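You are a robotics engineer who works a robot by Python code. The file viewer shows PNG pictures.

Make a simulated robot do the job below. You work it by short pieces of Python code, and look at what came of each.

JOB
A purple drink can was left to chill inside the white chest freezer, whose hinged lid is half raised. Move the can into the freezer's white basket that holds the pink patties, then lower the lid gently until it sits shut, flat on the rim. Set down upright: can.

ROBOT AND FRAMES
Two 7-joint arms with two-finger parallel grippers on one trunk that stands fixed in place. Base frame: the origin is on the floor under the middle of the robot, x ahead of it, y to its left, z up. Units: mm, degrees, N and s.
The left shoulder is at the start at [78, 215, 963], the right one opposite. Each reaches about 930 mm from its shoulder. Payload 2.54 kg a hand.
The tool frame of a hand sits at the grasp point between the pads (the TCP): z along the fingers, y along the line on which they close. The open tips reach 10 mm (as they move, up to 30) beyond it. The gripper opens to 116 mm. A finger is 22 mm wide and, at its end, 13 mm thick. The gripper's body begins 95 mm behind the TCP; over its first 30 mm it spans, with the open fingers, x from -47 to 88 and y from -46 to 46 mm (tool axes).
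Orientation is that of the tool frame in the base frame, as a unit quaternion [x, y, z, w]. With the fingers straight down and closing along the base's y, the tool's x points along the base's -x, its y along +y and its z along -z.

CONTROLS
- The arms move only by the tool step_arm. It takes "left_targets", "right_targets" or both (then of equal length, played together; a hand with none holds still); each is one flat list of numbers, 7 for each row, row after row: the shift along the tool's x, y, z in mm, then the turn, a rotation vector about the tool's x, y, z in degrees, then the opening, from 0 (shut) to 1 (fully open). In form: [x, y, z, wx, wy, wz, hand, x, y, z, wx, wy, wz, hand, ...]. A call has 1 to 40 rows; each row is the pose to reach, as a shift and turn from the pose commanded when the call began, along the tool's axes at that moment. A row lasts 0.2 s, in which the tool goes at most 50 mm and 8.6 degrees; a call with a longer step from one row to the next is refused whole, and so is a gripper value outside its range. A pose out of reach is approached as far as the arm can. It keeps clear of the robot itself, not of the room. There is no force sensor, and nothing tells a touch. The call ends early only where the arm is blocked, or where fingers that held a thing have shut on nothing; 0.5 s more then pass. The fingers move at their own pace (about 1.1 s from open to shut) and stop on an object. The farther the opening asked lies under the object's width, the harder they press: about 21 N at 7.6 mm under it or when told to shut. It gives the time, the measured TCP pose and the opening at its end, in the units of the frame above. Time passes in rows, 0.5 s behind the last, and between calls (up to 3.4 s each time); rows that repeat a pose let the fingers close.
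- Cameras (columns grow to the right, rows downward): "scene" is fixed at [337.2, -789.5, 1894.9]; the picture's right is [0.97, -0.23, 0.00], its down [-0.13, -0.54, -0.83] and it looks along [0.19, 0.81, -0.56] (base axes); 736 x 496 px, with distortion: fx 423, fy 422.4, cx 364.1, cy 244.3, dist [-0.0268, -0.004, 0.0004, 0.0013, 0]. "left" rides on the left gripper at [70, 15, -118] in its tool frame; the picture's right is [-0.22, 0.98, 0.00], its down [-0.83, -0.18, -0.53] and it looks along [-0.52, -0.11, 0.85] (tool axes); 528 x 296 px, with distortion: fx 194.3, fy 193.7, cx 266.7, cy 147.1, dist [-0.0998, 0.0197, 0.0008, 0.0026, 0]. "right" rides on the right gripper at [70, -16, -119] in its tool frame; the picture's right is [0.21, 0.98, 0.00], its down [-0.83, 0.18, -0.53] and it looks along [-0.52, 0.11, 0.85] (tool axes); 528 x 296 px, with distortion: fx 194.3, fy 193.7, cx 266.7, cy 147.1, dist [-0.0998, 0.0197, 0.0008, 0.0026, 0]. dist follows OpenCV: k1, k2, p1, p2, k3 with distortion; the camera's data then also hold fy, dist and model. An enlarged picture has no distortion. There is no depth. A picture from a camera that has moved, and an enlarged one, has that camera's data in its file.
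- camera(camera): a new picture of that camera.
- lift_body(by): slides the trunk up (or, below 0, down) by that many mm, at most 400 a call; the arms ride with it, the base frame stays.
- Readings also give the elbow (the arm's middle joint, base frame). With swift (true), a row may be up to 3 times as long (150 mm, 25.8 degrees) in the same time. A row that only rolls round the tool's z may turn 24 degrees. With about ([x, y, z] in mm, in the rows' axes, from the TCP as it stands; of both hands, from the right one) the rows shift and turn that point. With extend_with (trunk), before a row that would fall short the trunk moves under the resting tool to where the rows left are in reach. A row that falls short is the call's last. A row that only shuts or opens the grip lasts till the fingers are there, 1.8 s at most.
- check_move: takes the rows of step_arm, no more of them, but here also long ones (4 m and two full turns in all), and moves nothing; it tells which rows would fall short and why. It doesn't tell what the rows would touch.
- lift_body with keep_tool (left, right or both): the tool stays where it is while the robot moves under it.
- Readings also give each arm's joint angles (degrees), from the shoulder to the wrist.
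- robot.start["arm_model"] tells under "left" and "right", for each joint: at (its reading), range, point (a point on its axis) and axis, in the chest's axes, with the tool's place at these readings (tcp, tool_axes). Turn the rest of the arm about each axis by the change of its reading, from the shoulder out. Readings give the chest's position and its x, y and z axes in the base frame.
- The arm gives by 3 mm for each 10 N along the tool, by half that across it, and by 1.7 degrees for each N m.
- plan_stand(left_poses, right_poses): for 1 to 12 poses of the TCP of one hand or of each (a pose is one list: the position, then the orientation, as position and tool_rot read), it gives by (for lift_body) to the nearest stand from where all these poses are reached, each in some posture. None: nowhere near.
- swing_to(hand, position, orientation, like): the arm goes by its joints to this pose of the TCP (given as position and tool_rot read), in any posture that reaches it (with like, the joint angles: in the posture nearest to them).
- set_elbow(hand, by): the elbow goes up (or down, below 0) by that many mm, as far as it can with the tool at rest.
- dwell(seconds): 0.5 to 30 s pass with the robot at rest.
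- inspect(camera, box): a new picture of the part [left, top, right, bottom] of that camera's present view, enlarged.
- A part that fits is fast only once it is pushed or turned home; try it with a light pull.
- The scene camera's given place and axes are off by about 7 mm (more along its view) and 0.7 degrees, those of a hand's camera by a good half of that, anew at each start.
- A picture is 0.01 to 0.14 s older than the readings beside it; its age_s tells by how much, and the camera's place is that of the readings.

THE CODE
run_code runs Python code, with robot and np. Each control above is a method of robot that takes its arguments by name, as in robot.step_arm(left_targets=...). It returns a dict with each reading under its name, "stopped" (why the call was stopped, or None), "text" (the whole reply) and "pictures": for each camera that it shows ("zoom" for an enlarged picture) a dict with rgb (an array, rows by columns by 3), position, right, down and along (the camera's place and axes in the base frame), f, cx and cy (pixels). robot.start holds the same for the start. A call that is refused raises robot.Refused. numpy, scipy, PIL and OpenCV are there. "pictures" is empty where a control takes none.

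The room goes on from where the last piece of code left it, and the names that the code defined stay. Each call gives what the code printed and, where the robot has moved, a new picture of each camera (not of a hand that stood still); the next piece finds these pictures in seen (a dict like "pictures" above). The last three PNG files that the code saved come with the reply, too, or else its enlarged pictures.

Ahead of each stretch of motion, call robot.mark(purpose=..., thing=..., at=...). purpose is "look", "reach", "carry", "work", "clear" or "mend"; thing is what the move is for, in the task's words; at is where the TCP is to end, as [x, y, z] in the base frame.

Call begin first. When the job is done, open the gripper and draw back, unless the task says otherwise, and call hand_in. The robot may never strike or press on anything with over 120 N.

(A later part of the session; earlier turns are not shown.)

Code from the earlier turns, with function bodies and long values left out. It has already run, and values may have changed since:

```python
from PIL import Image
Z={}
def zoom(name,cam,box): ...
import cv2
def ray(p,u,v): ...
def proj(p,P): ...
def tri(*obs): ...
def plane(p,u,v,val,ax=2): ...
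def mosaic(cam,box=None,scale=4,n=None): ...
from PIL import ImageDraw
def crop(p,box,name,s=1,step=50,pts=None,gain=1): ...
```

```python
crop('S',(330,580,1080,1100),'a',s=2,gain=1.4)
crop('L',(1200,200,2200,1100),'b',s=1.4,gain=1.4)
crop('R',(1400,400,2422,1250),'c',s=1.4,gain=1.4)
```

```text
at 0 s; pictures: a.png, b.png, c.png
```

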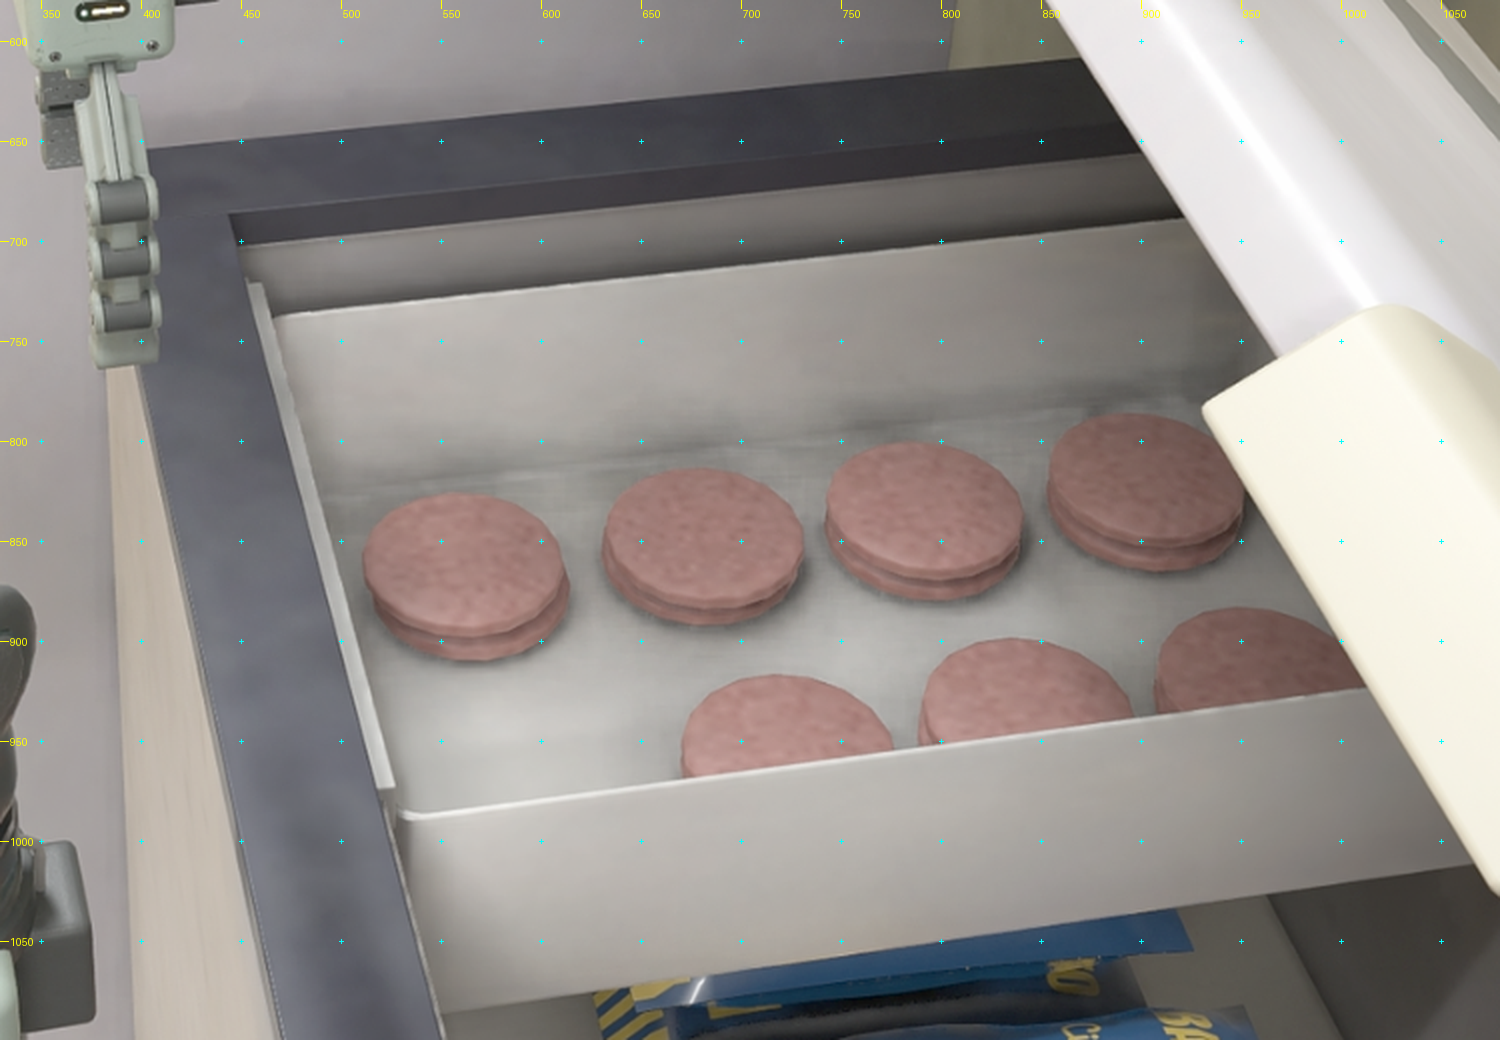

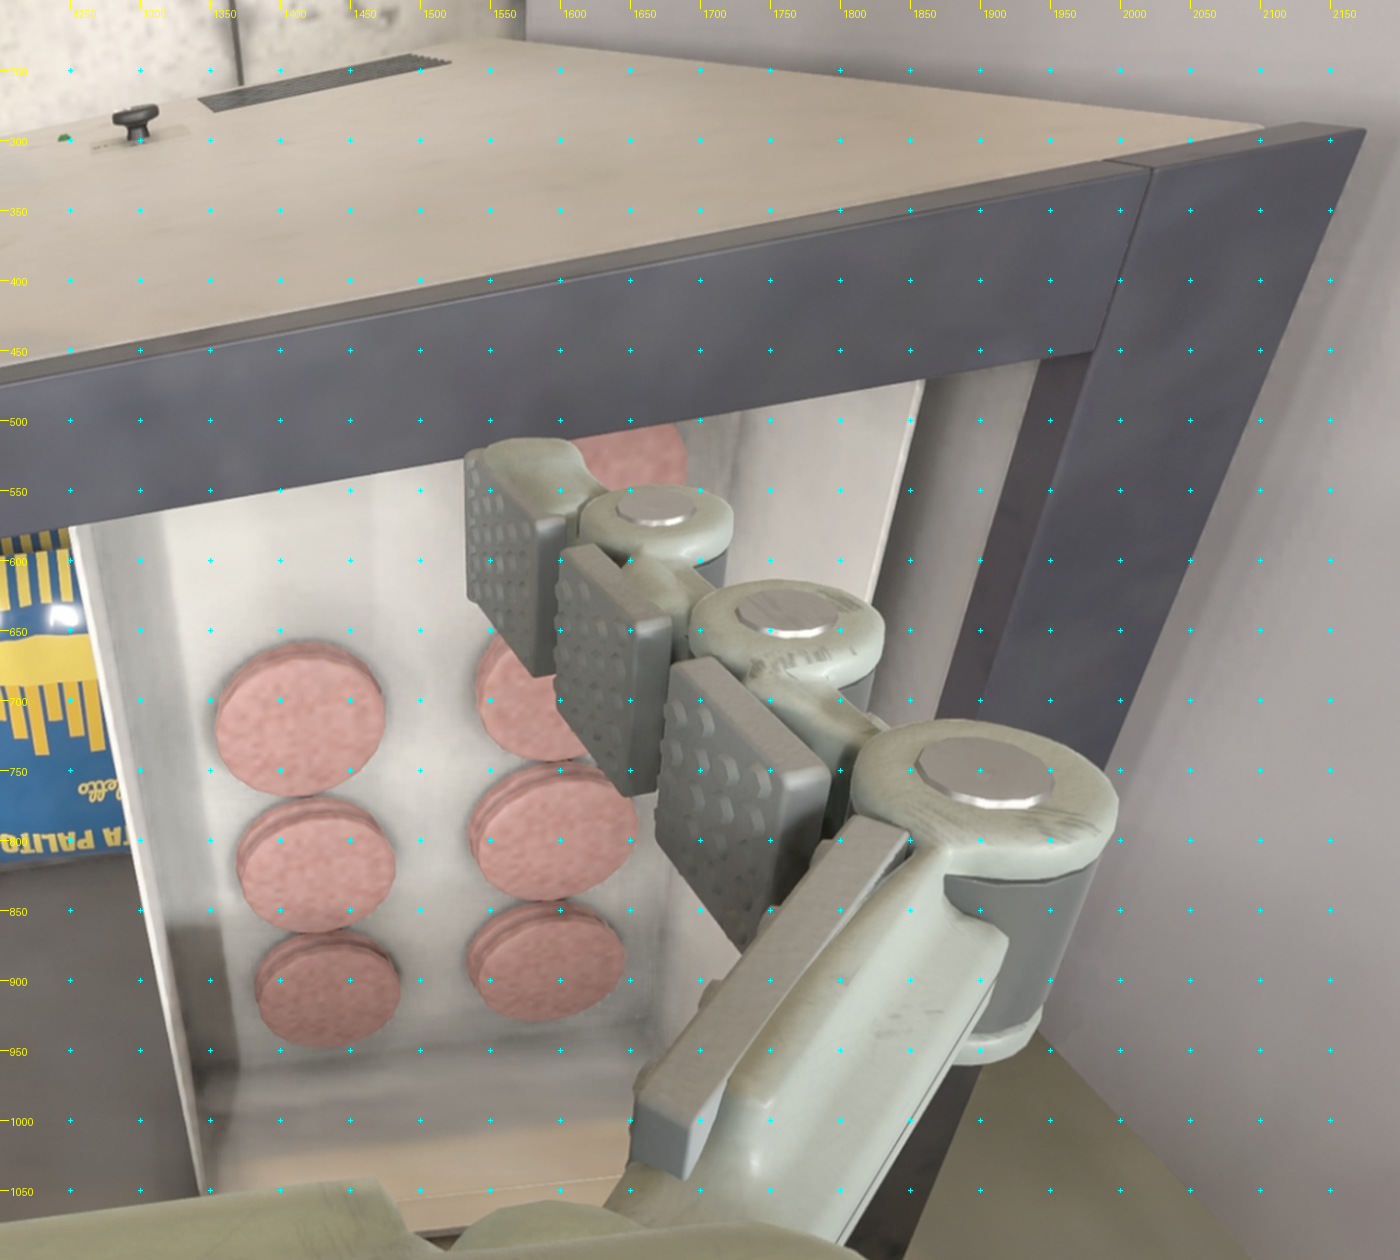

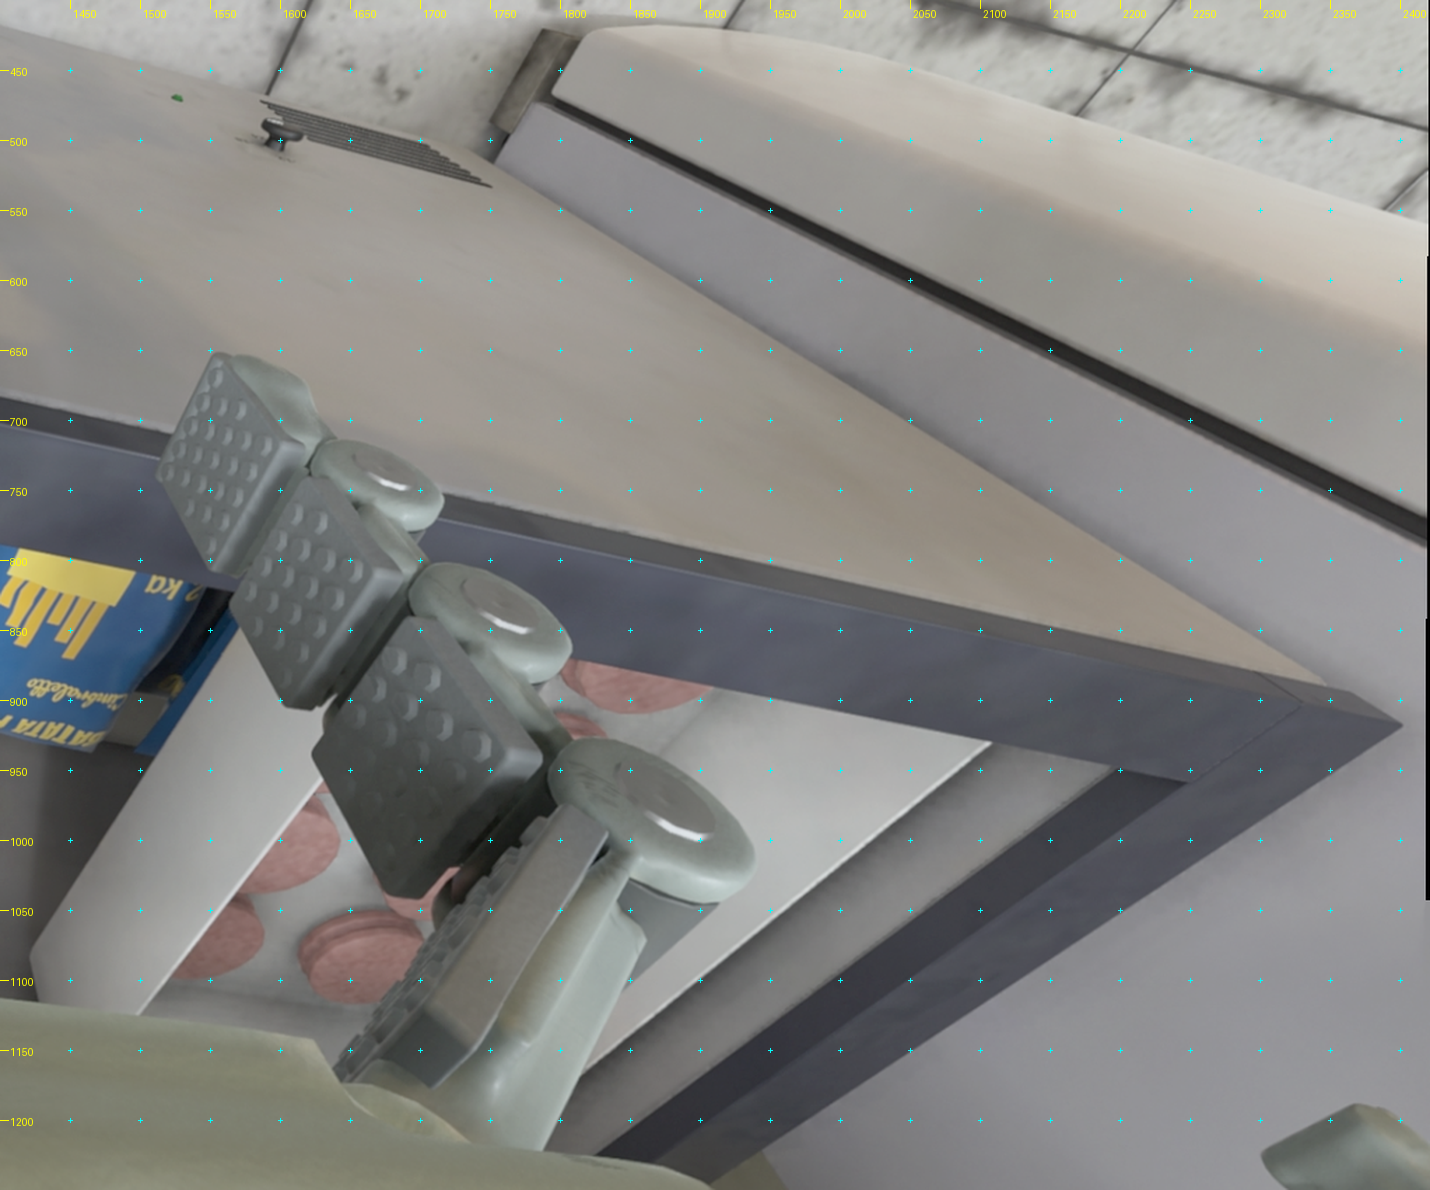

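```python
crop('S',(150,350,600,1450),'a',s=1.5,gain=1.2)
crop('L',(0,620,800,1300),'b',s=1.6,gain=1.5)
crop('R',(250,400,850,1300),'c',s=1.5,gain=1.5)
```

```text
at 0 s; pictures: a.png, b.png, c.png
```

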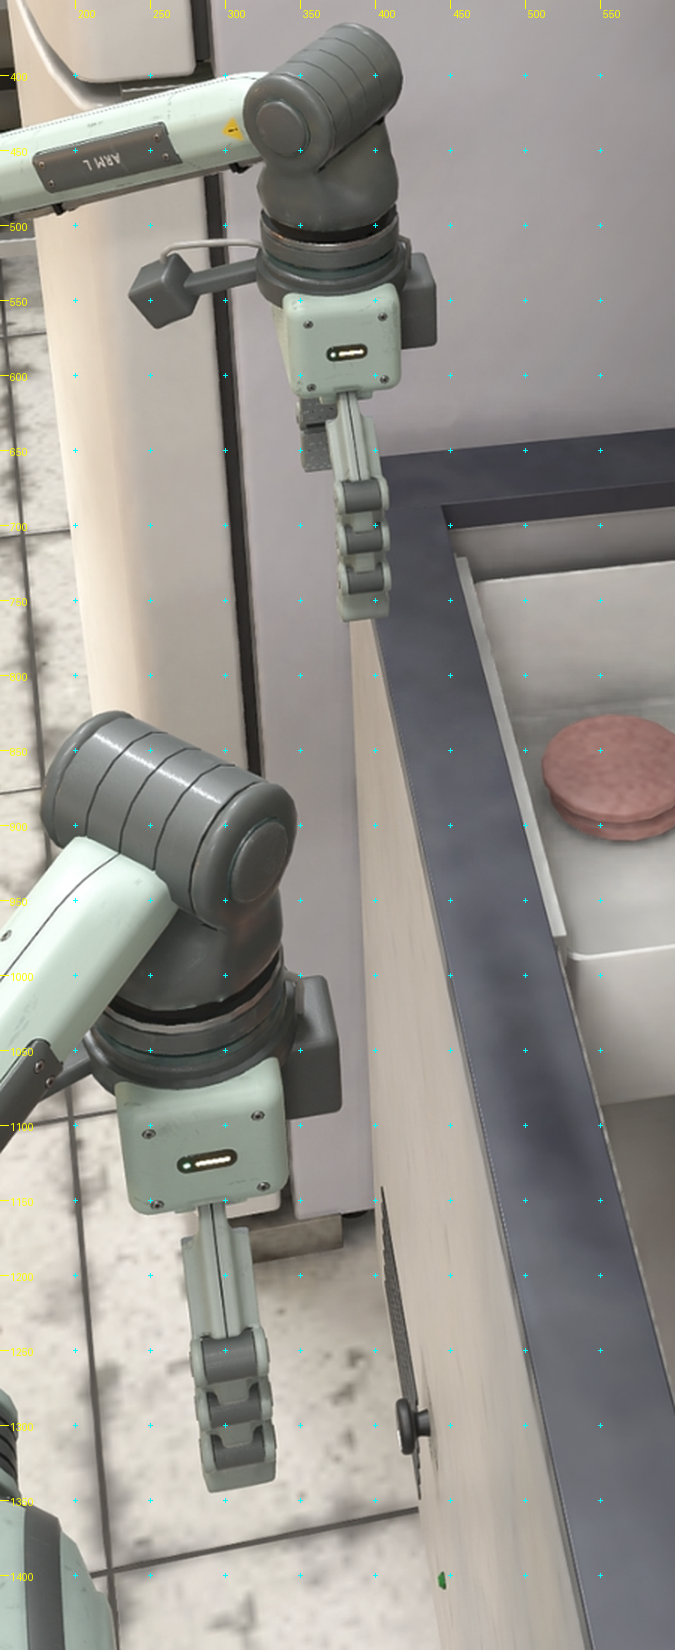

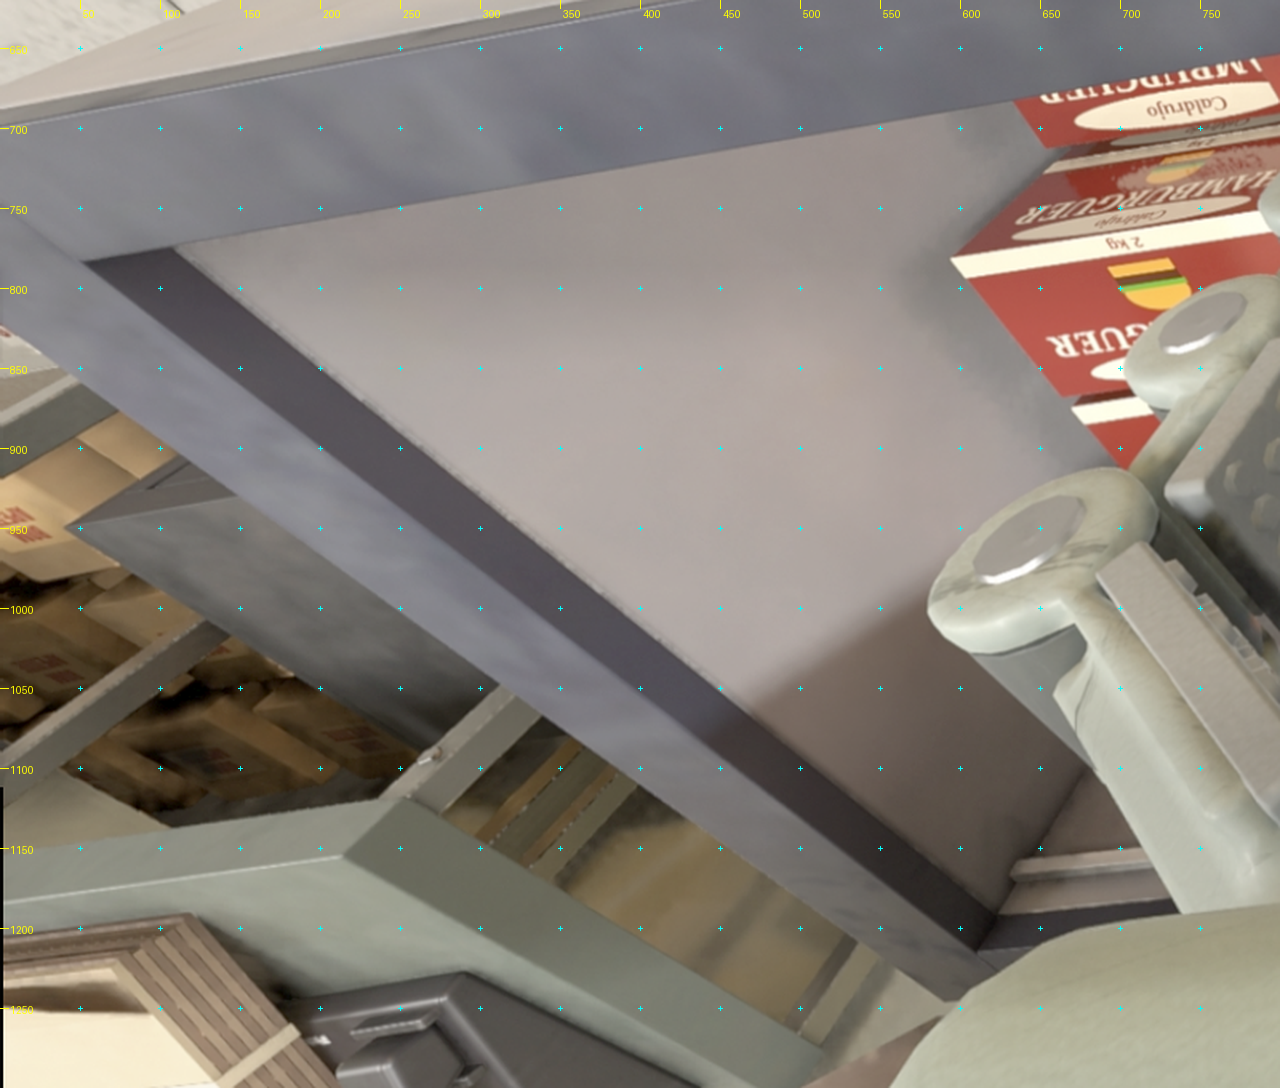

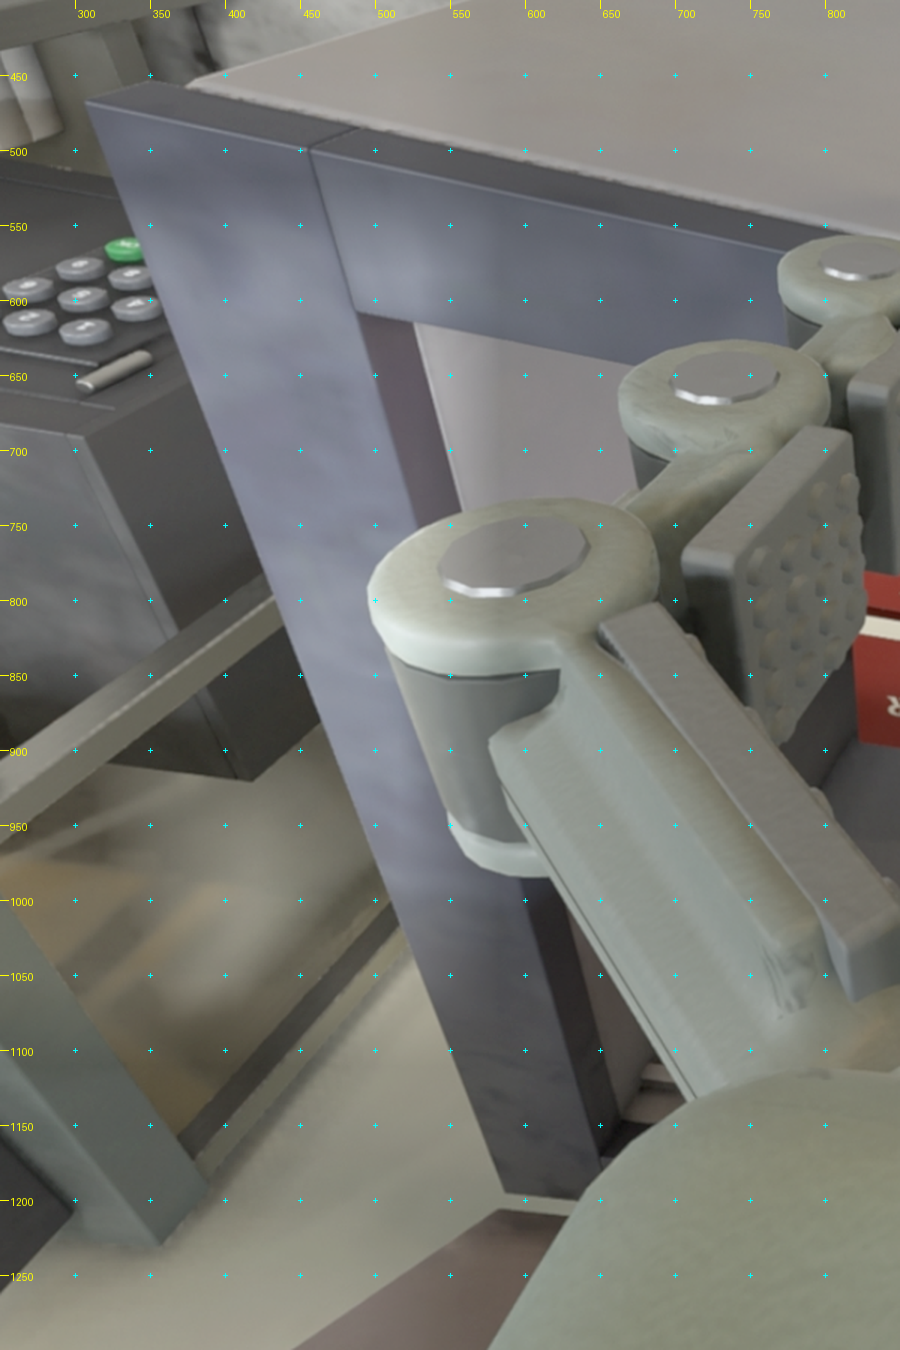

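```python
from scipy.spatial.transform import Rotation as Rot, Slerp
from scipy.optimize import least_squares
def C(x0,y0,s): return lambda X,Y:(X/s+x0-.5,Y/s+y0-.5)
Sa=C(620,1220,2);La=C(860,590,3);Ra=C(1020,700,3)
Sb=C(330,580,2);Lb=C(1200,200,1.4);Rb=C(1400,400,1.4)
Sc=C(150,350,1.5);Lc=C(0,620,1.6);Rc=C(250,400,1.5)
W=C(0,0,.6)
obs={
'b3FL':{'S':Sa(964,80),'L':La(811,910),'R':Ra(729,797)},
'b3FR':{'S':Sa(1261,620),'L':La(232,990),'R':Ra(132,701)},
'b3NL':{'S':Sa(687,129),'L':La(720,663),'R':Ra(818,576)},
'b3NR':{'S':Sa(945,688),'R':Ra(176,465)},
'b2NL':{'S':Sa(375,187),'L':La(597,346),'R':Ra(926,294)},
'b2FL':{'S':Sa(662,132),'L':La(711,641),'R':Ra(829,557)},
'b2NR':{'S':Sa(598,766),'R':Ra(229,168)},
'b1FL':{'S':Sa(353,184),'L':La(595,326),'R':Ra(942,279)},
'bag':{'S':Sa(820,92),'L':La(988,684),'R':Ra(883,609)},
'can':{'S':Sa(613,220),'R':Ra(587,605)},
'rimIFL':{'S':Sb(229,213),'L':Lb(1093,351),'R':Rb(1188,782)},
'rimOFL':{'L':Lb(1366,130),'R':Rb(1403,725)},
'rimSFL':{'L':Lb(1153,169),'R':Rb(1304,705)},
'rimIFR':{'L':Lc(83,262),'R':Rc(357,311)},
'rimIBR':{'L':Lc(977,952),'R':Rc(600,1158)},
'led':{'S':Sc(442,1580),'L':Lb(64,137),'R':Rb(177,97)},
'vent':{'S':Sc(382,1187),'L':Lb(452,62),'R':Rb(492,186)},
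'p4':{'S':Sb(1146,478),'L':Lb(551,969),'R':Rb(368,964)},
'p3':{'S':Sb(924,508),'L':Lb(558,836)},
'tile':{'S':Sc(106,1575),'L':W(594,63),'R':W(999,177)},
}
for k,o in obs.items(): print(k,tri(*[(c,*uv) for c,uv in o.items()]))
for nm,P in [('Lfar tip',[466.6,214.8+58,1135.6]),('Lnear tip',[466.6,214.8-58-13,1135.6]),('Rnear tip',[354.8,-215.2-58-13,1115.7]),('Lcam',Z['L']['position'])]:
    print(nm,proj(Z['S'],P))
print(Sc(323,470),Sc(364,620),Sc(240,1488),Sc(160,300))
for c,uv in obs['tile'].items(): print(plane(c,*uv,0))
```

```text
b3FL (array([1005.4,  -31.4,  666. ]), [9.0, 7.9, 15.5])
b3FR (array([1001.5, -260.5,  662.3]), [7.8, 9.4, 14.2])
b3NL (array([882.4, -27.1, 666.4]), [10.2, 8.0, 16.3])
b3NR (array([ 854.5, -267.3,  694.7]), [2.0, 2.0])
b2NL (array([748.2, -24.2, 667.4]), [12.3, 8.6, 17.5])
b2FL (array([871.3, -26.4, 667.4]), [10.1, 7.8, 15.9])
b2NR (array([ 723.9, -265.1,  700.3]), [0.8, 0.8])
b1FL (array([739.8, -21.6, 669. ]), [12.4, 8.6, 17.3])
bag (array([989. ,  33.8, 575.9]), [10.0, 8.2, 16.7])
can (array([ 768.6, -142.4,  809.6]), [6.0, 6.0])
rimIFL (array([562.9, 544.7, 913.1]), [26.7, 7.6, 19.6])
rimOFL (array([519.5, 618.9, 888.6]), [1.6, 1.6])
rimSFL (array([517.4, 557.3, 889.5]), [1.8, 1.8])
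rimIFR (array([ 547.6, -576.7,  878.4]), [2.6, 2.6])
rimIBR (array([1129.6, -592.2,  882.1]), [5.8, 5.8])
led (array([487.7, 208.4, 272.4]), [23.3, 12.5, 24.4])
vent (array([497.1, 510.8, 311.3]), [25.6, 10.2, 26.9])
p4 (array([1016.7,  437.6,  751.8]), [18.3, 6.7, 18.5])
p3 (array([881. , 437. , 771.1]), [8.7, 8.7])
tile (array([284.3,  78.8, 596.1]), [23.1, 25.1, 14.3])
Lfar tip [[390.9 695.7]]
Lnear tip [[419.5 798.4]]
Rnear tip [[ 347.5 1393. ]]
Lcam [[291.7 595.3]]
(364.83333333333337, 662.8333333333333) (392.16666666666663, 762.8333333333333) (309.5, 1341.5) (256.1666666666667, 549.5)
[229.3 461.7   0. ]
[231.2 -65.6   0. ]
[276.3 393.    0. ]
at 0 s; pictures: none, as the robot has not moved
```

```python
obs.pop('tile')
def adj(p,c):
    q=dict(p);R0=np.stack([p['right'],p['down'],p['along']],1)
    R=R0@Rot.from_rotvec(np.radians(c[3:6])).as_matrix()
    q['position']=np.array(p['position'])+R0@c[:3];q['right'],q['down'],q['along']=R.T
    return q
anch=[([466.8,215.5+58,1135.2],Sc(320,470),3),([466.8,215.5-58-10,1135.2],Sc(364,620),4),([355.5,-215-58-10,1115.3],Sc(240,1488),6)]
names=list(obs)
X0=np.concatenate([np.zeros(18)]+[tri(*[(c,*uv) for c,uv in obs[k].items()])[0] for k in names])
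def res(X):
    cams={k:adj(Z[k],X[6*i:6*i+6]) for i,k in enumerate('SLR')}
    P=dict(zip(names,X[18:].reshape(-1,3)));r=[]
    for k in names:
        for c,uv in obs[k].items(): r+=list((proj(cams[c],P[k])[0]-uv)/(2 if k[0]=='p' or k=='vent' else .8))
    for A,uv,s in anch: r+=list((proj(cams['S'],A)[0]-uv)/s)
    r+=list(X[:6]/[5,5,10,.6,.6,.6])+list(X[6:12]/[3,3,4,.35,.35,.35])+list(X[12:18]/[3,3,4,.35,.35,.35])
    for g in ('b1','b2','b3'),('rim',):
        z=np.array([P[k][2] for k in names if k.startswith(g)]);r+=list((z-z.mean())/.7)
    return np.array(r)
sol=least_squares(res,X0,loss='soft_l1');X=sol.x
np.set_printoptions(precision=2,suppress=True)
print(X[:18].reshape(3,6),sol.cost);print(res(X))
sd=np.sqrt(np.diag(np.linalg.inv(sol.jac.T@sol.jac)))
PT=dict(zip(names,X[18:].reshape(-1,3)))
for i,k in enumerate(names):print(k,PT[k],sd[18+3*i:21+3*i])
CAL={'scene':X[:6],'left':X[6:12],'right':X[12:18]}
cS,cL,cR=[adj(Z[k],X[6*i:6*i+6]) for i,k in enumerate('SLR')]
```

```text
[[ 2.48  2.05 -1.45 -0.98  0.75 -1.09]
 [ 2.28  2.24 -5.02 -0.14 -0.08  0.15]
 [-0.26 -0.2  -0.43  0.25  0.11  0.1 ]] 9.400146369027777
[-0.14 -0.05  0.34  0.04 -0.51 -0.11 -0.13  0.27  0.28  0.05  0.02  0.19
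 -0.41 -0.16 -0.13  0.26 -0.28  0.29  0.13  0.09  0.25 -0.17 -0.07 -0.03
 -0.62  0.18  0.51  0.34 -0.22 -0.15  0.39 -0.06 -0.91 -0.04  0.12 -0.03
  0.06 -0.21  0.49  0.03  0.02 -0.46  0.15 -0.14  0.17 -0.6  -0.07 -0.7
 -0.66 -0.05 -0.06  0.23  0.18  0.23 -0.01  0.22 -0.13  0.08  0.37  0.25
 -0.04 -0.1   0.    0.23  0.24  0.21 -0.27 -0.91 -0.08 -0.14  0.    0.17
  0.03  0.22  0.02 -0.22  0.1   0.16 -0.09  0.24  0.48 -0.17 -0.13 -0.08
  0.04 -0.07 -0.21  0.11  0.31  0.21 -0.15 -0.09  0.54  0.06 -0.15  0.29
  0.15  0.22  0.77 -0.72 -0.28 -0.5  -0.1   0.56  0.5   0.41 -0.15 -1.63
  1.24 -1.82  0.76  0.75 -1.26 -0.39 -0.24  0.42 -0.09 -0.07 -0.11  0.72
  0.31  0.3   0.09  0.13 -0.36  0.16 -0.44  0.08  0.08  0.26 -0.49 -0.14
  0.77 -0.17  0.03]
b3FL [1040.4   -37.88  636.51] [5.19 3.43 5.43]
b3FR [1034.07 -275.39  636.54] [5.28 3.38 5.44]
b3NL [912.63 -33.7  636.19] [4.34 3.14 5.4 ]
b3NR [ 905.44 -271.79  636.56] [4.42 3.1  5.41]
b2NL [773.14 -30.82 636.14] [3.48 2.88 5.37]
b2FL [901.56 -32.94 636.5 ] [4.27 3.13 5.4 ]
b2NR [ 768.92 -269.05  636.5 ] [3.57 2.84 5.38]
b1FL [764.83 -27.92 636.63] [3.44 2.86 5.36]
bag [1026.88   30.34  538.04] [5.27 3.63 6.33]
can [ 813.08 -137.63  758.65] [3.66 2.82 4.76]
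rimIFL [580.36 567.3  883.34] [3.07 5.85 4.13]
rimOFL [523.12 632.   883.59] [3.03 6.52 4.18]
rimSFL [520.78 569.07 884.23] [2.88 5.88 4.13]
rimIFR [ 543.66 -572.49  883.56] [3.31 4.18 4.13]
rimIBR [1127.05 -592.39  883.7 ] [6.89 4.9  4.18]
led [507.09 217.64 198.19] [3.09 3.96 8.84]
vent [519.18 547.36 222.84] [ 3.79  7.18 11.05]
p4 [1054.86  453.16  719.41] [6.28 6.   6.02]
p3 [929.23 455.86 718.49] [5.55 5.85 6.43]
at 0 s; pictures: none, as the robot has not moved
```

```python
yaw=np.radians(-1.86)
RF=Rot.from_euler('z',yaw).as_matrix();OF=np.array([502.5,-0.7,0])
toF=lambda P:(np.array(P)-OF)@RF
frF=lambda P:np.array(P,float)@RF.T+OF
def planeF(p,uv,val,ax):
    o,d=ray(p,*uv);o=toF(o);d=d@RF;return o+d*(val-o[ax])/d[ax]
for k in PT:print(k,toF(PT[k]))
print('OFR',planeF(cR,Rc(86,102),883.6,2),'OBR',planeF(cR,Rc(505,1192),883.6,2))
for uv in [(464,560),(704,536),(924,508),(1146,478)]:print('patty',planeF(cS,Sb(*uv),719,2))
for uv in [(300,725),(316,872),(330,995)]:print('patty near',planeF(cL,Lb(*uv),719,2))
print('patty edges',[planeF(cS,Sb(*uv),719,2) for uv in [(363,562),(566,565),(470,628),(682,750),(780,676)]])
# basket right top edge: line along x_F
def lineF(obs,ax=0):
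    A=[];b=[];idx=[i for i in range(3) if i!=ax]
    for p,uv in obs:
        o,d=ray(p,*uv);o=toF(o)[idx];d=(d@RF)[idx];n=np.array([-d[1],d[0]])/np.linalg.norm(d);A.append(n);b.append(n@o)
    x=np.linalg.lstsq(np.array(A),np.array(b),rcond=None)[0];return x,np.array(A)@x-b
print('basket R top',lineF([(cS,Sb(420,816)),(cS,Sb(1360,690)),(cL,Lb(72,530)),(cL,Lb(198,1190)),(cR,Rb(138,1013)),(cR,Rb(316,785))]))
print('basket L top',lineF([(cS,Sb(290,315)),(cS,Sb(1180,218)),(cL,Lb(920,382)),(cR,Rb(990,743)),(cR,Rb(585,1073))]))
print('basket R bottom',lineF([(cS,Sb(445,1013)),(cS,Sb(1470,864)),(cR,Rb(33,955)),(cR,Rb(237,628))]))
crop('S',(540,100,860,400),'a',s=4)
crop('S',(900,680,1320,1100),'b',s=3)
crop('S',(1400,1400,2087,1686),'c',s=2)
```

```text
b3FL [538.82 -19.7  636.51]
b3FR [ 540.21 -257.29  636.54]
b3NL [410.98 -19.67 636.19]
b3NR [ 411.53 -257.87  636.56]
b2NL [271.48 -21.32 636.14]
b2FL [399.9  -19.27 636.5 ]
b2NR [ 274.99 -259.56  636.5 ]
b1FL [263.07 -18.69 636.63]
bag [523.1   48.04 538.04]
can [ 314.86 -126.78  758.65]
rimIFL [ 59.39 570.23 883.34]
rimOFL [  0.07 633.04 883.59]
rimSFL [ -0.22 570.06 884.23]
rimIFR [  59.69 -570.16  883.56]
rimIBR [ 643.42 -571.11  883.7 ]
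led [ -2.5  218.37 198.19]
vent [ -1.12 548.31 222.84]
p4 [537.34 471.55 719.41]
p3 [411.69 470.17 718.49]
OFR [   0.87 -633.59  883.6 ] OBR [ 702.15 -634.3   883.6 ]
patty [164.68 473.38 719.  ]
patty [291.61 469.49 719.  ]
patty [411.99 470.41 719.  ]
patty [537.12 472.72 719.  ]
patty near [289.74 308.59 719.  ]
patty near [412.98 311.21 719.  ]
patty near [536.11 314.27 719.  ]
patty edges [array([113.23, 481.03, 719.  ]), array([215.59, 460.41, 719.  ]), array([157.15, 423.31, 719.  ]), array([240.18, 321.84, 719.  ]), array([301.33, 362.43, 719.  ])]
basket R top (array([200.26, 827.08]), array([-0.61, -0.24, -1.05,  1.11,  0.35,  0.46]))
basket L top (array([552.89, 828.67]), array([ 0.56, -0.25, -0.13,  0.69, -0.87]))
basket R bottom (array([204.2 , 695.79]), array([ 0.46,  0.64, -3.2 ,  2.1 ]))
at 0 s; pictures: a.png, b.png, c.png
```

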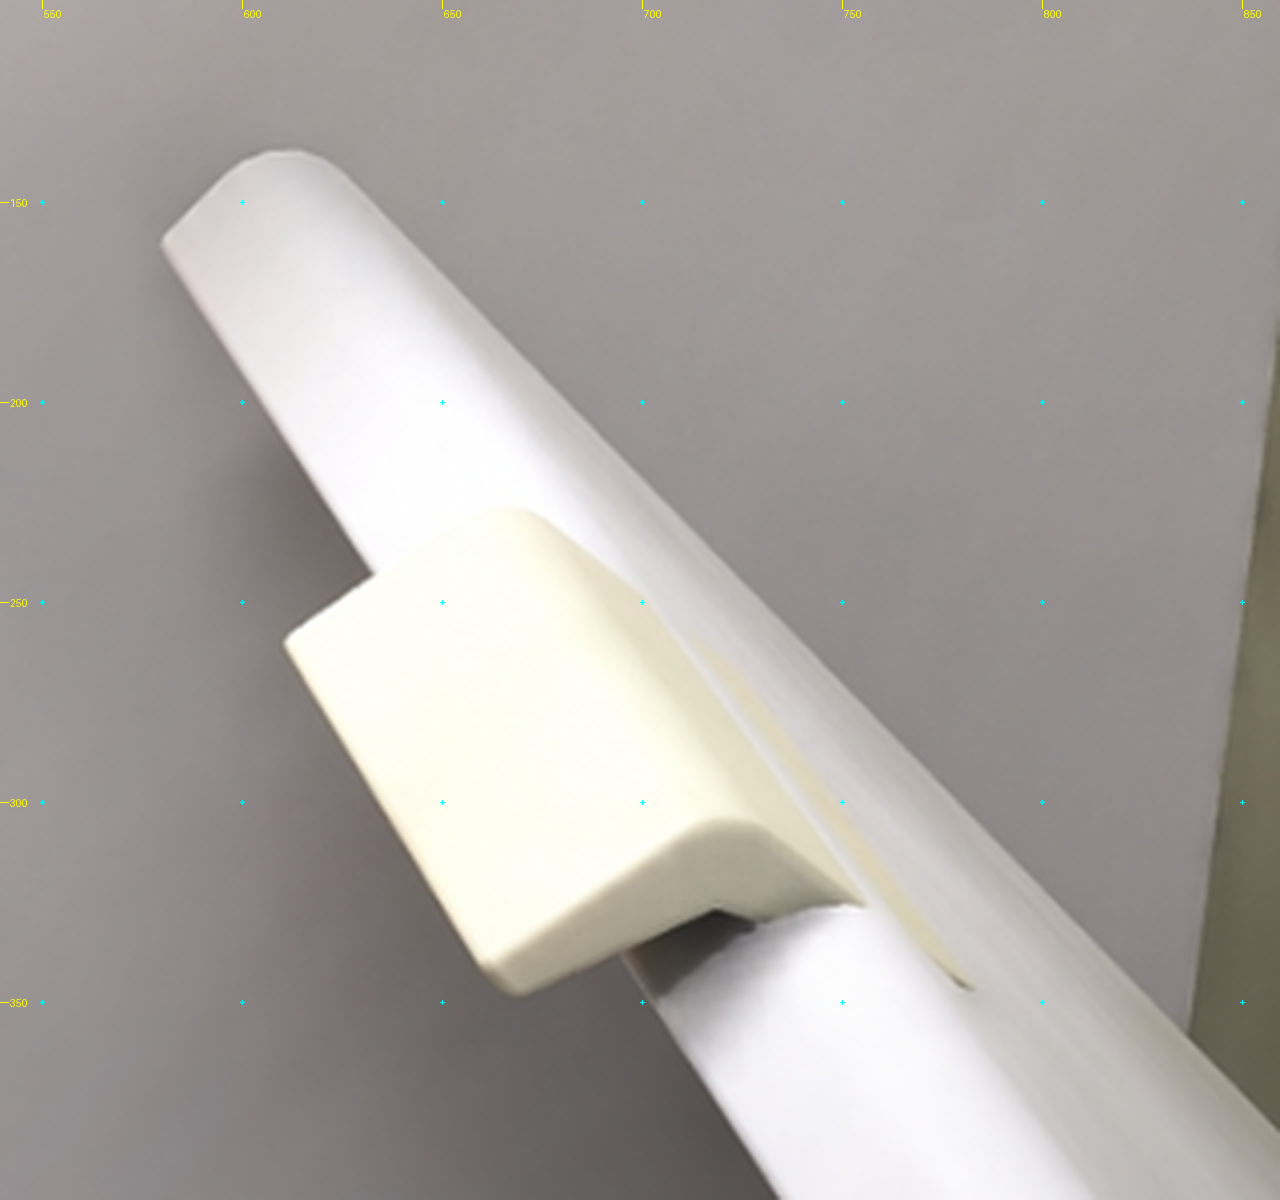

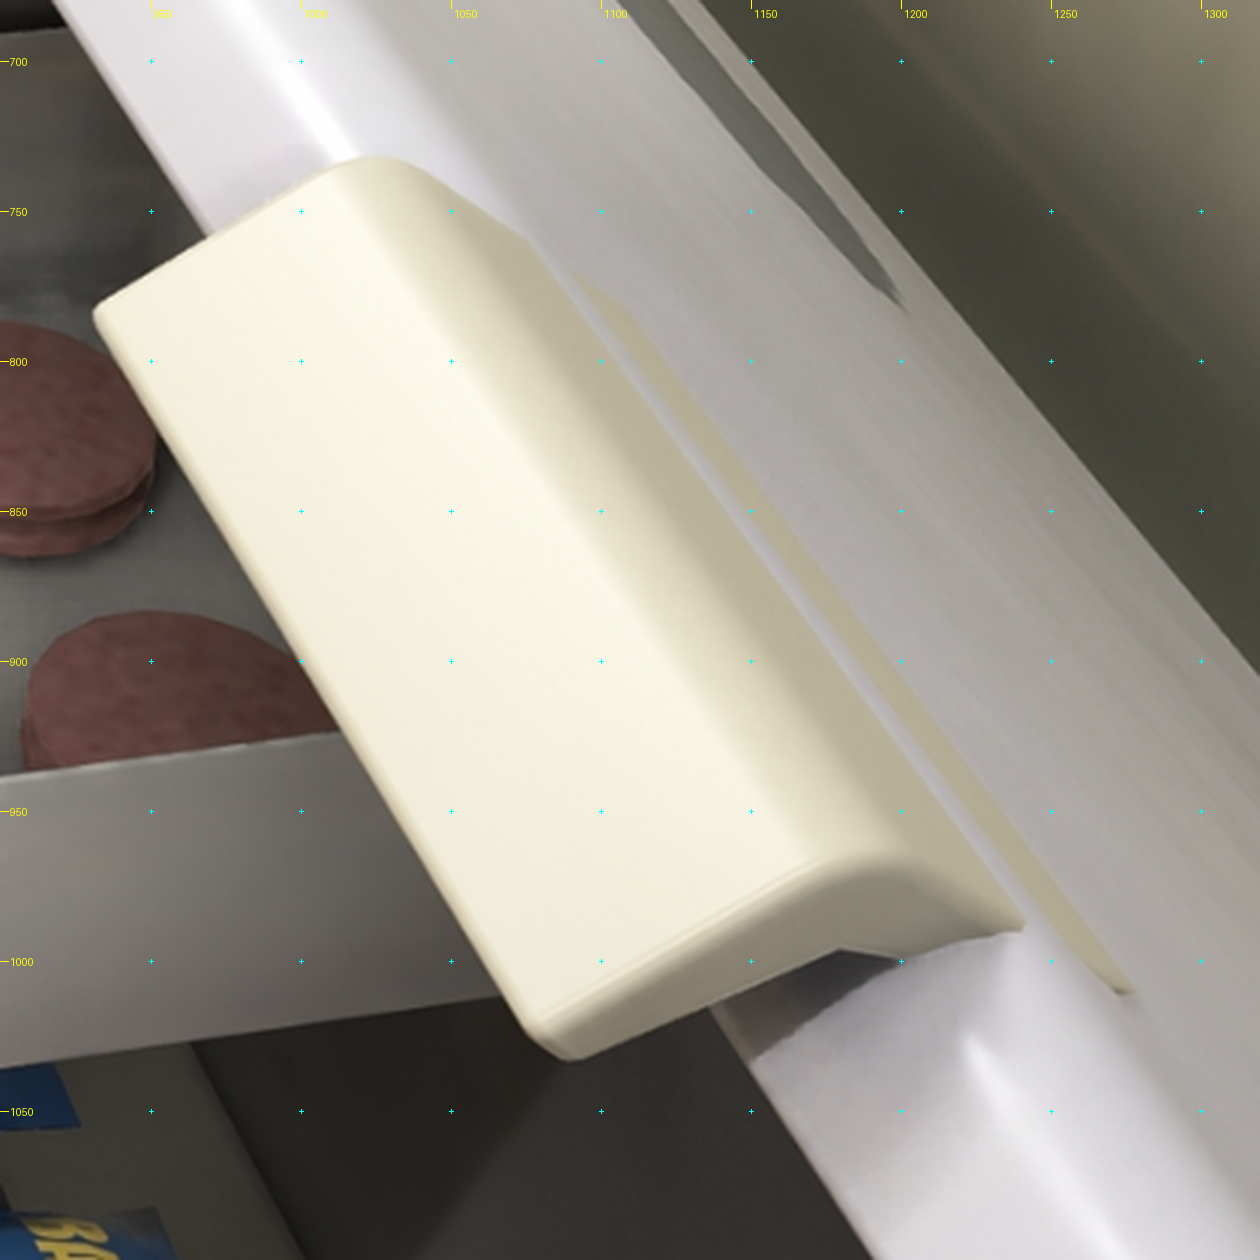

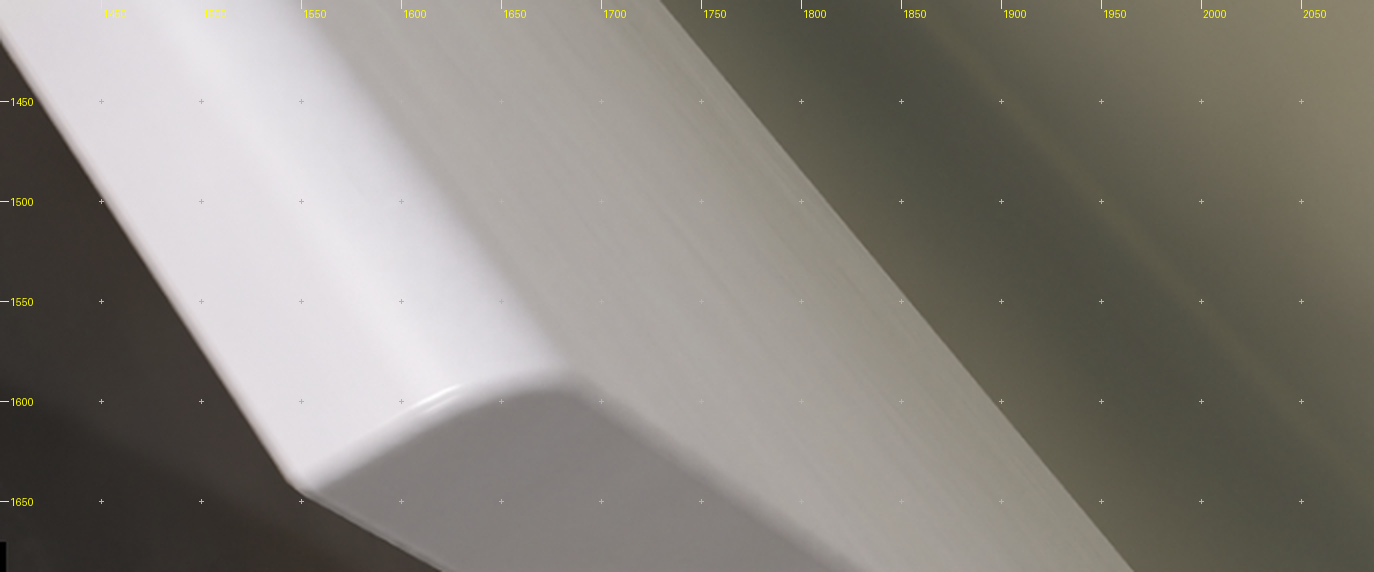

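```python
Sd=C(540,100,4);Se=C(900,680,3);Sf=C(1400,1400,2)
def sym(uvL,uvR):
    s=least_squares(lambda x:np.r_[proj(cS,frF(x))[0]-uvL,proj(cS,frF(x*[1,-1,1]))[0]-uvR],np.array([200.,500,1400]));return s.x,s.fun
print('lid lower front edge',sym(Sd(161,243),Sf(294,488)))
print('handle lip outer ends',sym(Sd(284,642),Se(530,1030)))
print('handle lip inner ends',sym(Sd(480,965),Se(93,313)))
print('handle top outer',sym(Sd(510,508),Se(860,855)))
print('handle top inner',sym(Sd(722,816),Se(372,157)))
yl=sym(Sd(161,243),Sf(294,488))[0][1]
for uv in [(294,488),(440,405),(500,380),(560,372),(620,398),(870,565),(445,571)]:print('lid end',planeF(cS,Sf(*uv),-yl,1))
yh=sym(Sd(284,642),Se(530,1030))[0][1]
for uv in [(530,1030),(570,1060),(840,948),(900,958),(1024,925),(1133,992),(900,860),(820,862),(755,1060)]:print('handle end',planeF(cS,Se(*uv),-yh,1))
print('lid back', [planeF(cR,Rc(*uv),-yl,1) for uv in [(498,1210),(295,1348)]])
```

```text
lid lower front edge (array([ 195.74,  628.76, 1397.08]), array([ 0.85, -0.55, -0.27,  0.18]))
handle lip outer ends (array([ 167.05,  391.78, 1401.28]), array([ 0.88, -0.53, -0.45,  0.27]))
handle lip inner ends (array([ 166.67,  243.96, 1401.61]), array([ 0.75, -0.46, -0.5 ,  0.3 ]))
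handle top outer (array([ 208.62,  391.  , 1425.08]), array([-0.62,  0.44,  0.32, -0.22]))
handle top inner (array([ 207.9 ,  243.97, 1426.38]), array([ 0.48, -0.34, -0.32,  0.22]))
lid end [ 195.86 -628.76 1397.02]
lid end [ 212.07 -628.76 1414.06]
lid end [ 219.98 -628.76 1417.89]
lid end [ 230.55 -628.76 1416.  ]
lid end [ 246.93 -628.76 1402.3 ]
lid end [ 337.87 -628.76 1312.23]
lid end [ 240.   -628.76 1352.91]
handle end [ 167.21 -391.78 1401.36]
handle end [ 174.42 -391.78 1394.29]
handle end [ 209.5  -391.78 1408.51]
handle end [ 219.09 -391.78 1404.83]
handle end [ 236.24 -391.78 1407.76]
handle end [ 257.09 -391.78 1391.1 ]
handle end [ 214.04 -391.78 1423.81]
handle end [ 202.28 -391.78 1425.6 ]
handle end [ 202.25 -391.78 1388.76]
lid back [array([ 695.17, -628.76,  896.19]), array([ 585.89, -628.76, 1004.04])]
at 0 s; pictures: none, as the robot has not moved
```

```python
print('basket front',[planeF(cS,Sb(*uv),828,2) for uv in [(400,812),(275,316),(394,786),(262,284)]])
print('basket floor/left wall',[planeF(cS,Sb(*uv),548,1) for uv in [(340,487),(1040,402)]])
# gripper outline (left hand, plane y=215)
for nm,uv in dict(camL=(128,288),camB=(160,328),camT=(175,253),camR=(197,305),boxT=(432,256),boxB=(436,343),ringL=(256,265),ringR=(408,258),wr=(325,95)).items():
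    P=plane(cS,*Sc(*uv),230 if 'cam' in nm else 215,1);print(nm,467-P[0],1145.3-P[2])
def Rt(az,tilt,flip=False):
    R=Rot.from_euler('z',az,degrees=True)*Rot.from_euler('y',-tilt,degrees=True)*Rot.from_quat([0,1,0,0])
    return R*Rot.from_euler('z',180,degrees=True) if flip else R
CMD={'left':(np.array([467,215.4,1145.3]),Rot.from_quat([0,1,0,0])),'right':(np.array([355.8,-215.1,1125.4]),Rot.from_quat([0,1,0,0]))}
def rows(hand,poses):
    p0,R0=CMD[hand];out=[]
    for p,R,g in poses: out+=list(R0.inv().apply(np.array(p)-p0))+list((R0.inv()*R).as_rotvec(degrees=True))+[g]
    return [float(x) for x in out]
can=PT['can'].copy()
for hand,az in(('left',-26),('right',6)):
  for tilt in (30,35,40):
    R=Rt(az,tilt);zt=R.apply([0,0,1]);g=np.array([can[0],can[1],724])-5*zt
    r=robot.check_move(**{hand+'_targets':rows(hand,[(g-zt*260+[0,0,50],R,1),(g-zt*100,R,1),(g,R,1)])})
    print(hand,tilt,r['text'])
print(r.keys())
```

```text
basket front [array([ 76.51, 204.05, 828.  ]), array([ 79.81, 553.34, 828.  ]), array([ 76.89, 219.47, 828.  ]), array([ 77.56, 581.02, 828.  ])]
basket floor/left wall [array([113.37, 548.  , 712.67]), array([505.2 , 548.  , 715.03])]
camL 91.79525045524144 -134.35041676330252
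camB 78.88259597426321 -110.94595744277103
camT 69.09195543582575 -150.44956475508025
camR 60.95652281051133 -121.40212083058236
boxT -47.94104523472811 -144.07911626503642
boxB -49.18389072174568 -95.86649105639594
ringL 33.819953373997464 -148.71256228641028
ringR -36.623889047542946 -144.30449677859156
wr -1.177559449908756 -232.00276368475147
left 30 left hand would fall short: row 3 (row 3: joint 7 at its end (1 is at the shoulder); short by 12.0 mm and 0.0 degrees; no clear posture reaches the last pose from here; it does with the tool turned by [-13.0, -27.0, 0.0] degrees about the base axes; with extend_with the robot looks for a place from which the rows are in reach)
left 35 every row is in reach
left 40 every row is in reach
right 30 right hand would fall short: row 2, 3 (row 2: joint 1, 2 at its end (1 is at the shoulder); short by 83.0 mm and 0.0 degrees; another posture of the arm reaches the last pose; with extend_with the robot looks for a place from which the rows are in reach)
right 35 right hand would fall short: row 2, 3 (row 2: joint 1, 2 at its end (1 is at the shoulder); short by 30.0 mm and 0.0 degrees; another posture of the arm reaches the last pose; with extend_with the robot looks for a place from which the rows are in reach)
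right 40 right hand would fall short: row 3 (row 3: joint 1, 2 at its end (1 is at the shoulder); short by 101.0 mm and 0.0 degrees; another posture of the arm reaches the last pose; with extend_with the robot looks for a place from which the rows are in reach)
dict_keys(['stopped', 'text', 'right hand would fall short', 'pictures'])
at 0 s; pictures: scene
```

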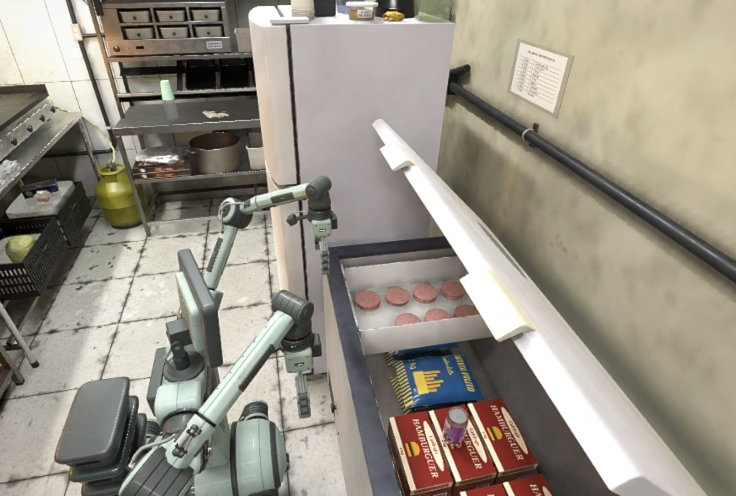

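```python
AM=robot.start['arm_model']
def fk(hand,q,chest=np.array([48,0,963.])):
    m=AM[hand];R=np.eye(3);t=np.zeros(3);pts=[]
    for i in range(7):
        p=np.array(m['point'][i]);a=np.array(m['axis'][i]);a=a/np.linalg.norm(a)
        pts.append(R@p+t+chest)
        Ri=Rot.from_rotvec(a*np.radians(q[i]-m['at'][i])).as_matrix()
        t=t+R@(p-Ri@p);R=R@Ri
    return R@np.array(m['tcp'])+t+chest,Rot.from_matrix(R@np.array(m['tool_axes']).T),np.array(pts)
def ik(hand,p,R,q0,dz=0,ez=None,w=.01):
    lo,hi=np.array(AM[hand]['range']).T;ch=np.array([48,0,963.+dz])
    def f(q):
        P,Q,pts=fk(hand,q,ch)
        return np.r_[P-p,(Q*R.inv()).as_rotvec(degrees=True)*4,(q-q0)*w,0 if ez is None else (pts[3][2]-ez)*.05]
    s=least_squares(f,np.clip(q0,lo+1,hi-1),bounds=(lo,hi));return s.x,np.linalg.norm(s.fun[:6]),fk(hand,s.x,ch)[2]
np.set_printoptions(precision=1,suppress=True,linewidth=160)
qL=np.array(AM['left']['at']);qR=np.array(AM['right']['at'])
print(fk('left',np.zeros(7))[2],fk('left',np.zeros(7))[1].as_matrix())
for tilt in(35,38):
  for az in(-26,-40):
    R=Rt(az,tilt);zt=R.apply([0,0,1]);g=np.array([can[0],can[1],724])-5*zt
    for ez in (None,950,1100):
        q,e,pts=ik('left',g,R,qL,ez=ez);print(tilt,az,q,round(e,1),pts[3],pts[5])
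pl=frF([172,300,784])
print(pl)
for az in(-40,-60,-75):
    R=Rt(az,36);zt=R.apply([0,0,1]);g=pl-5*zt
    for ez in (None,1000,1200):
        q,e,pts=ik('left',g,R,qL,ez=ez);print(az,q,round(e,1),pts[3],pts[5],toF(g+R.apply([70,15,-125])))
```

```text
[[ 78.  150.6 963. ]
 [ 78.  215.  963. ]
 [ 78.  215.  858. ]
 [ 98.  215.  613. ]
 [ 78.  215.  504.2]
 [ 77.9 215.  273. ]
 [ 77.9 215.  218. ]] [[-1. -0. -0.]
 [-0.  1.  0.]
 [ 0.  0. -1.]]
35 -26 [  94.6  -14.2 -124.1   28.3  -65.7   44.2 -163.8] 0.0 [413.1 113.4 978.8] [689.3 -77.3 920.6]
35 -26 [  88.7  -11.8 -100.2   28.3  -92.    50.4 -162.1] 0.0 [416.3 124.  952. ] [689.3 -77.3 920.6]
35 -26 [  99.3  -18.2 -147.    29.   -37.6   39.  -169.1] 0.7 [405.4  95.3 999.5] [688.5 -76.9 920.5]
35 -40 [  88.7   -5.1  -98.9   38.1  -90.    46.9 -172. ] 17.7 [424.6 164.1 952. ] [685.5 -52.  916. ]
35 -40 [  88.7   -5.1  -98.9   38.1  -90.    46.9 -172. ] 17.7 [424.6 164.1 951.9] [685.5 -52.  916. ]
35 -40 [  89.8   -5.3 -101.9   38.2  -86.9   45.9 -172. ] 17.8 [424.6 163.2 957.4] [685.4 -52.  916.2]
38 -26 [  96.2  -11.4 -124.8   35.5  -70.4   39.1 -157.4] 0.0 [417.1 129.9 988.4] [680.2 -72.9 913.1]
38 -26 [  88.7   -8.3 -100.3   35.5  -97.    47.3 -156.1] 0.0 [421.3 145.1 951.6] [680.2 -72.9 913.1]
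38 -26 [ 101.6  -16.6 -147.    35.9  -41.3   32.6 -164.4] 0.5 [ 406.9  104.8 1013.6] [679.7 -72.7 913.1]
38 -40 [  88.4   -3.8  -99.3   39.9  -90.    43.9 -172. ] 12.4 [425.7 172.4 950. ] [684.5 -45.4 910. ]
38 -40 [  88.4   -3.8  -99.3   39.9  -90.    43.9 -172. ] 12.4 [425.7 172.4 950. ] [684.5 -45.4 910. ]
38 -40 [  89.9   -4.  -103.5   40.   -85.7   42.3 -172. ] 12.6 [425.7 171.  957.9] [684.3 -45.5 910.1]
[684.1 293.6 784. ]
-40 [ 114.1   60.4 -120.6   99.2  -90.    42.3 -172. ] 48.5 [ 253.6  510.8 1030.6] [540.1 336.7 970. ] [ 76.6 394.  848. ]
-40 [ 113.6   60.5 -119.9   99.2  -90.2   42.6 -172. ] 48.5 [ 253.6  511.1 1029. ] [540.1 336.7 970. ] [ 76.6 394.  848. ]
-40 [ 116.8   59.6 -124.2   99.3  -88.9   40.6 -172. ] 48.6 [ 253.9  508.5 1039.1] [539.7 336.6 969.7] [ 76.6 394.  848. ]
-60 [ 130.    53.2 -147.   104.9  -95.1   22.8 -172. ] 108.5 [ 256.2  488.6 1090.5] [516.1 324.9 943.2] [114.5 420.9 848. ]
-60 [ 130.    53.2 -147.   105.   -95.2   22.8 -172. ] 108.5 [ 256.1  488.7 1090.4] [516.  325.1 943. ] [114.5 420.9 848. ]
-60 [ 130.    53.1 -147.   104.9  -95.1   22.9 -172. ] 108.5 [ 256.3  488.4 1090.7] [516.2 324.7 943.4] [114.5 420.9 848. ]
-75 [ 127.6   53.5 -147.   106.5 -106.7   18.2 -172. ] 150.1 [ 260.3  489.7 1082.1] [508.4 320.  922.1] [147.8 431.7 848. ]
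-75 [ 127.6   53.5 -147.   106.5 -106.7   18.2 -172. ] 150.1 [ 260.2  489.8 1082. ] [508.4 320.1 921.9] [147.8 431.7 848. ]
-75 [ 127.6   53.4 -147.   106.5 -106.6   18.2 -172. ] 150.1 [ 260.3  489.6 1082.3] [508.5 319.7 922.3] [147.8 431.7 848. ]
at 0 s; pictures: none, as the robot has not moved
```

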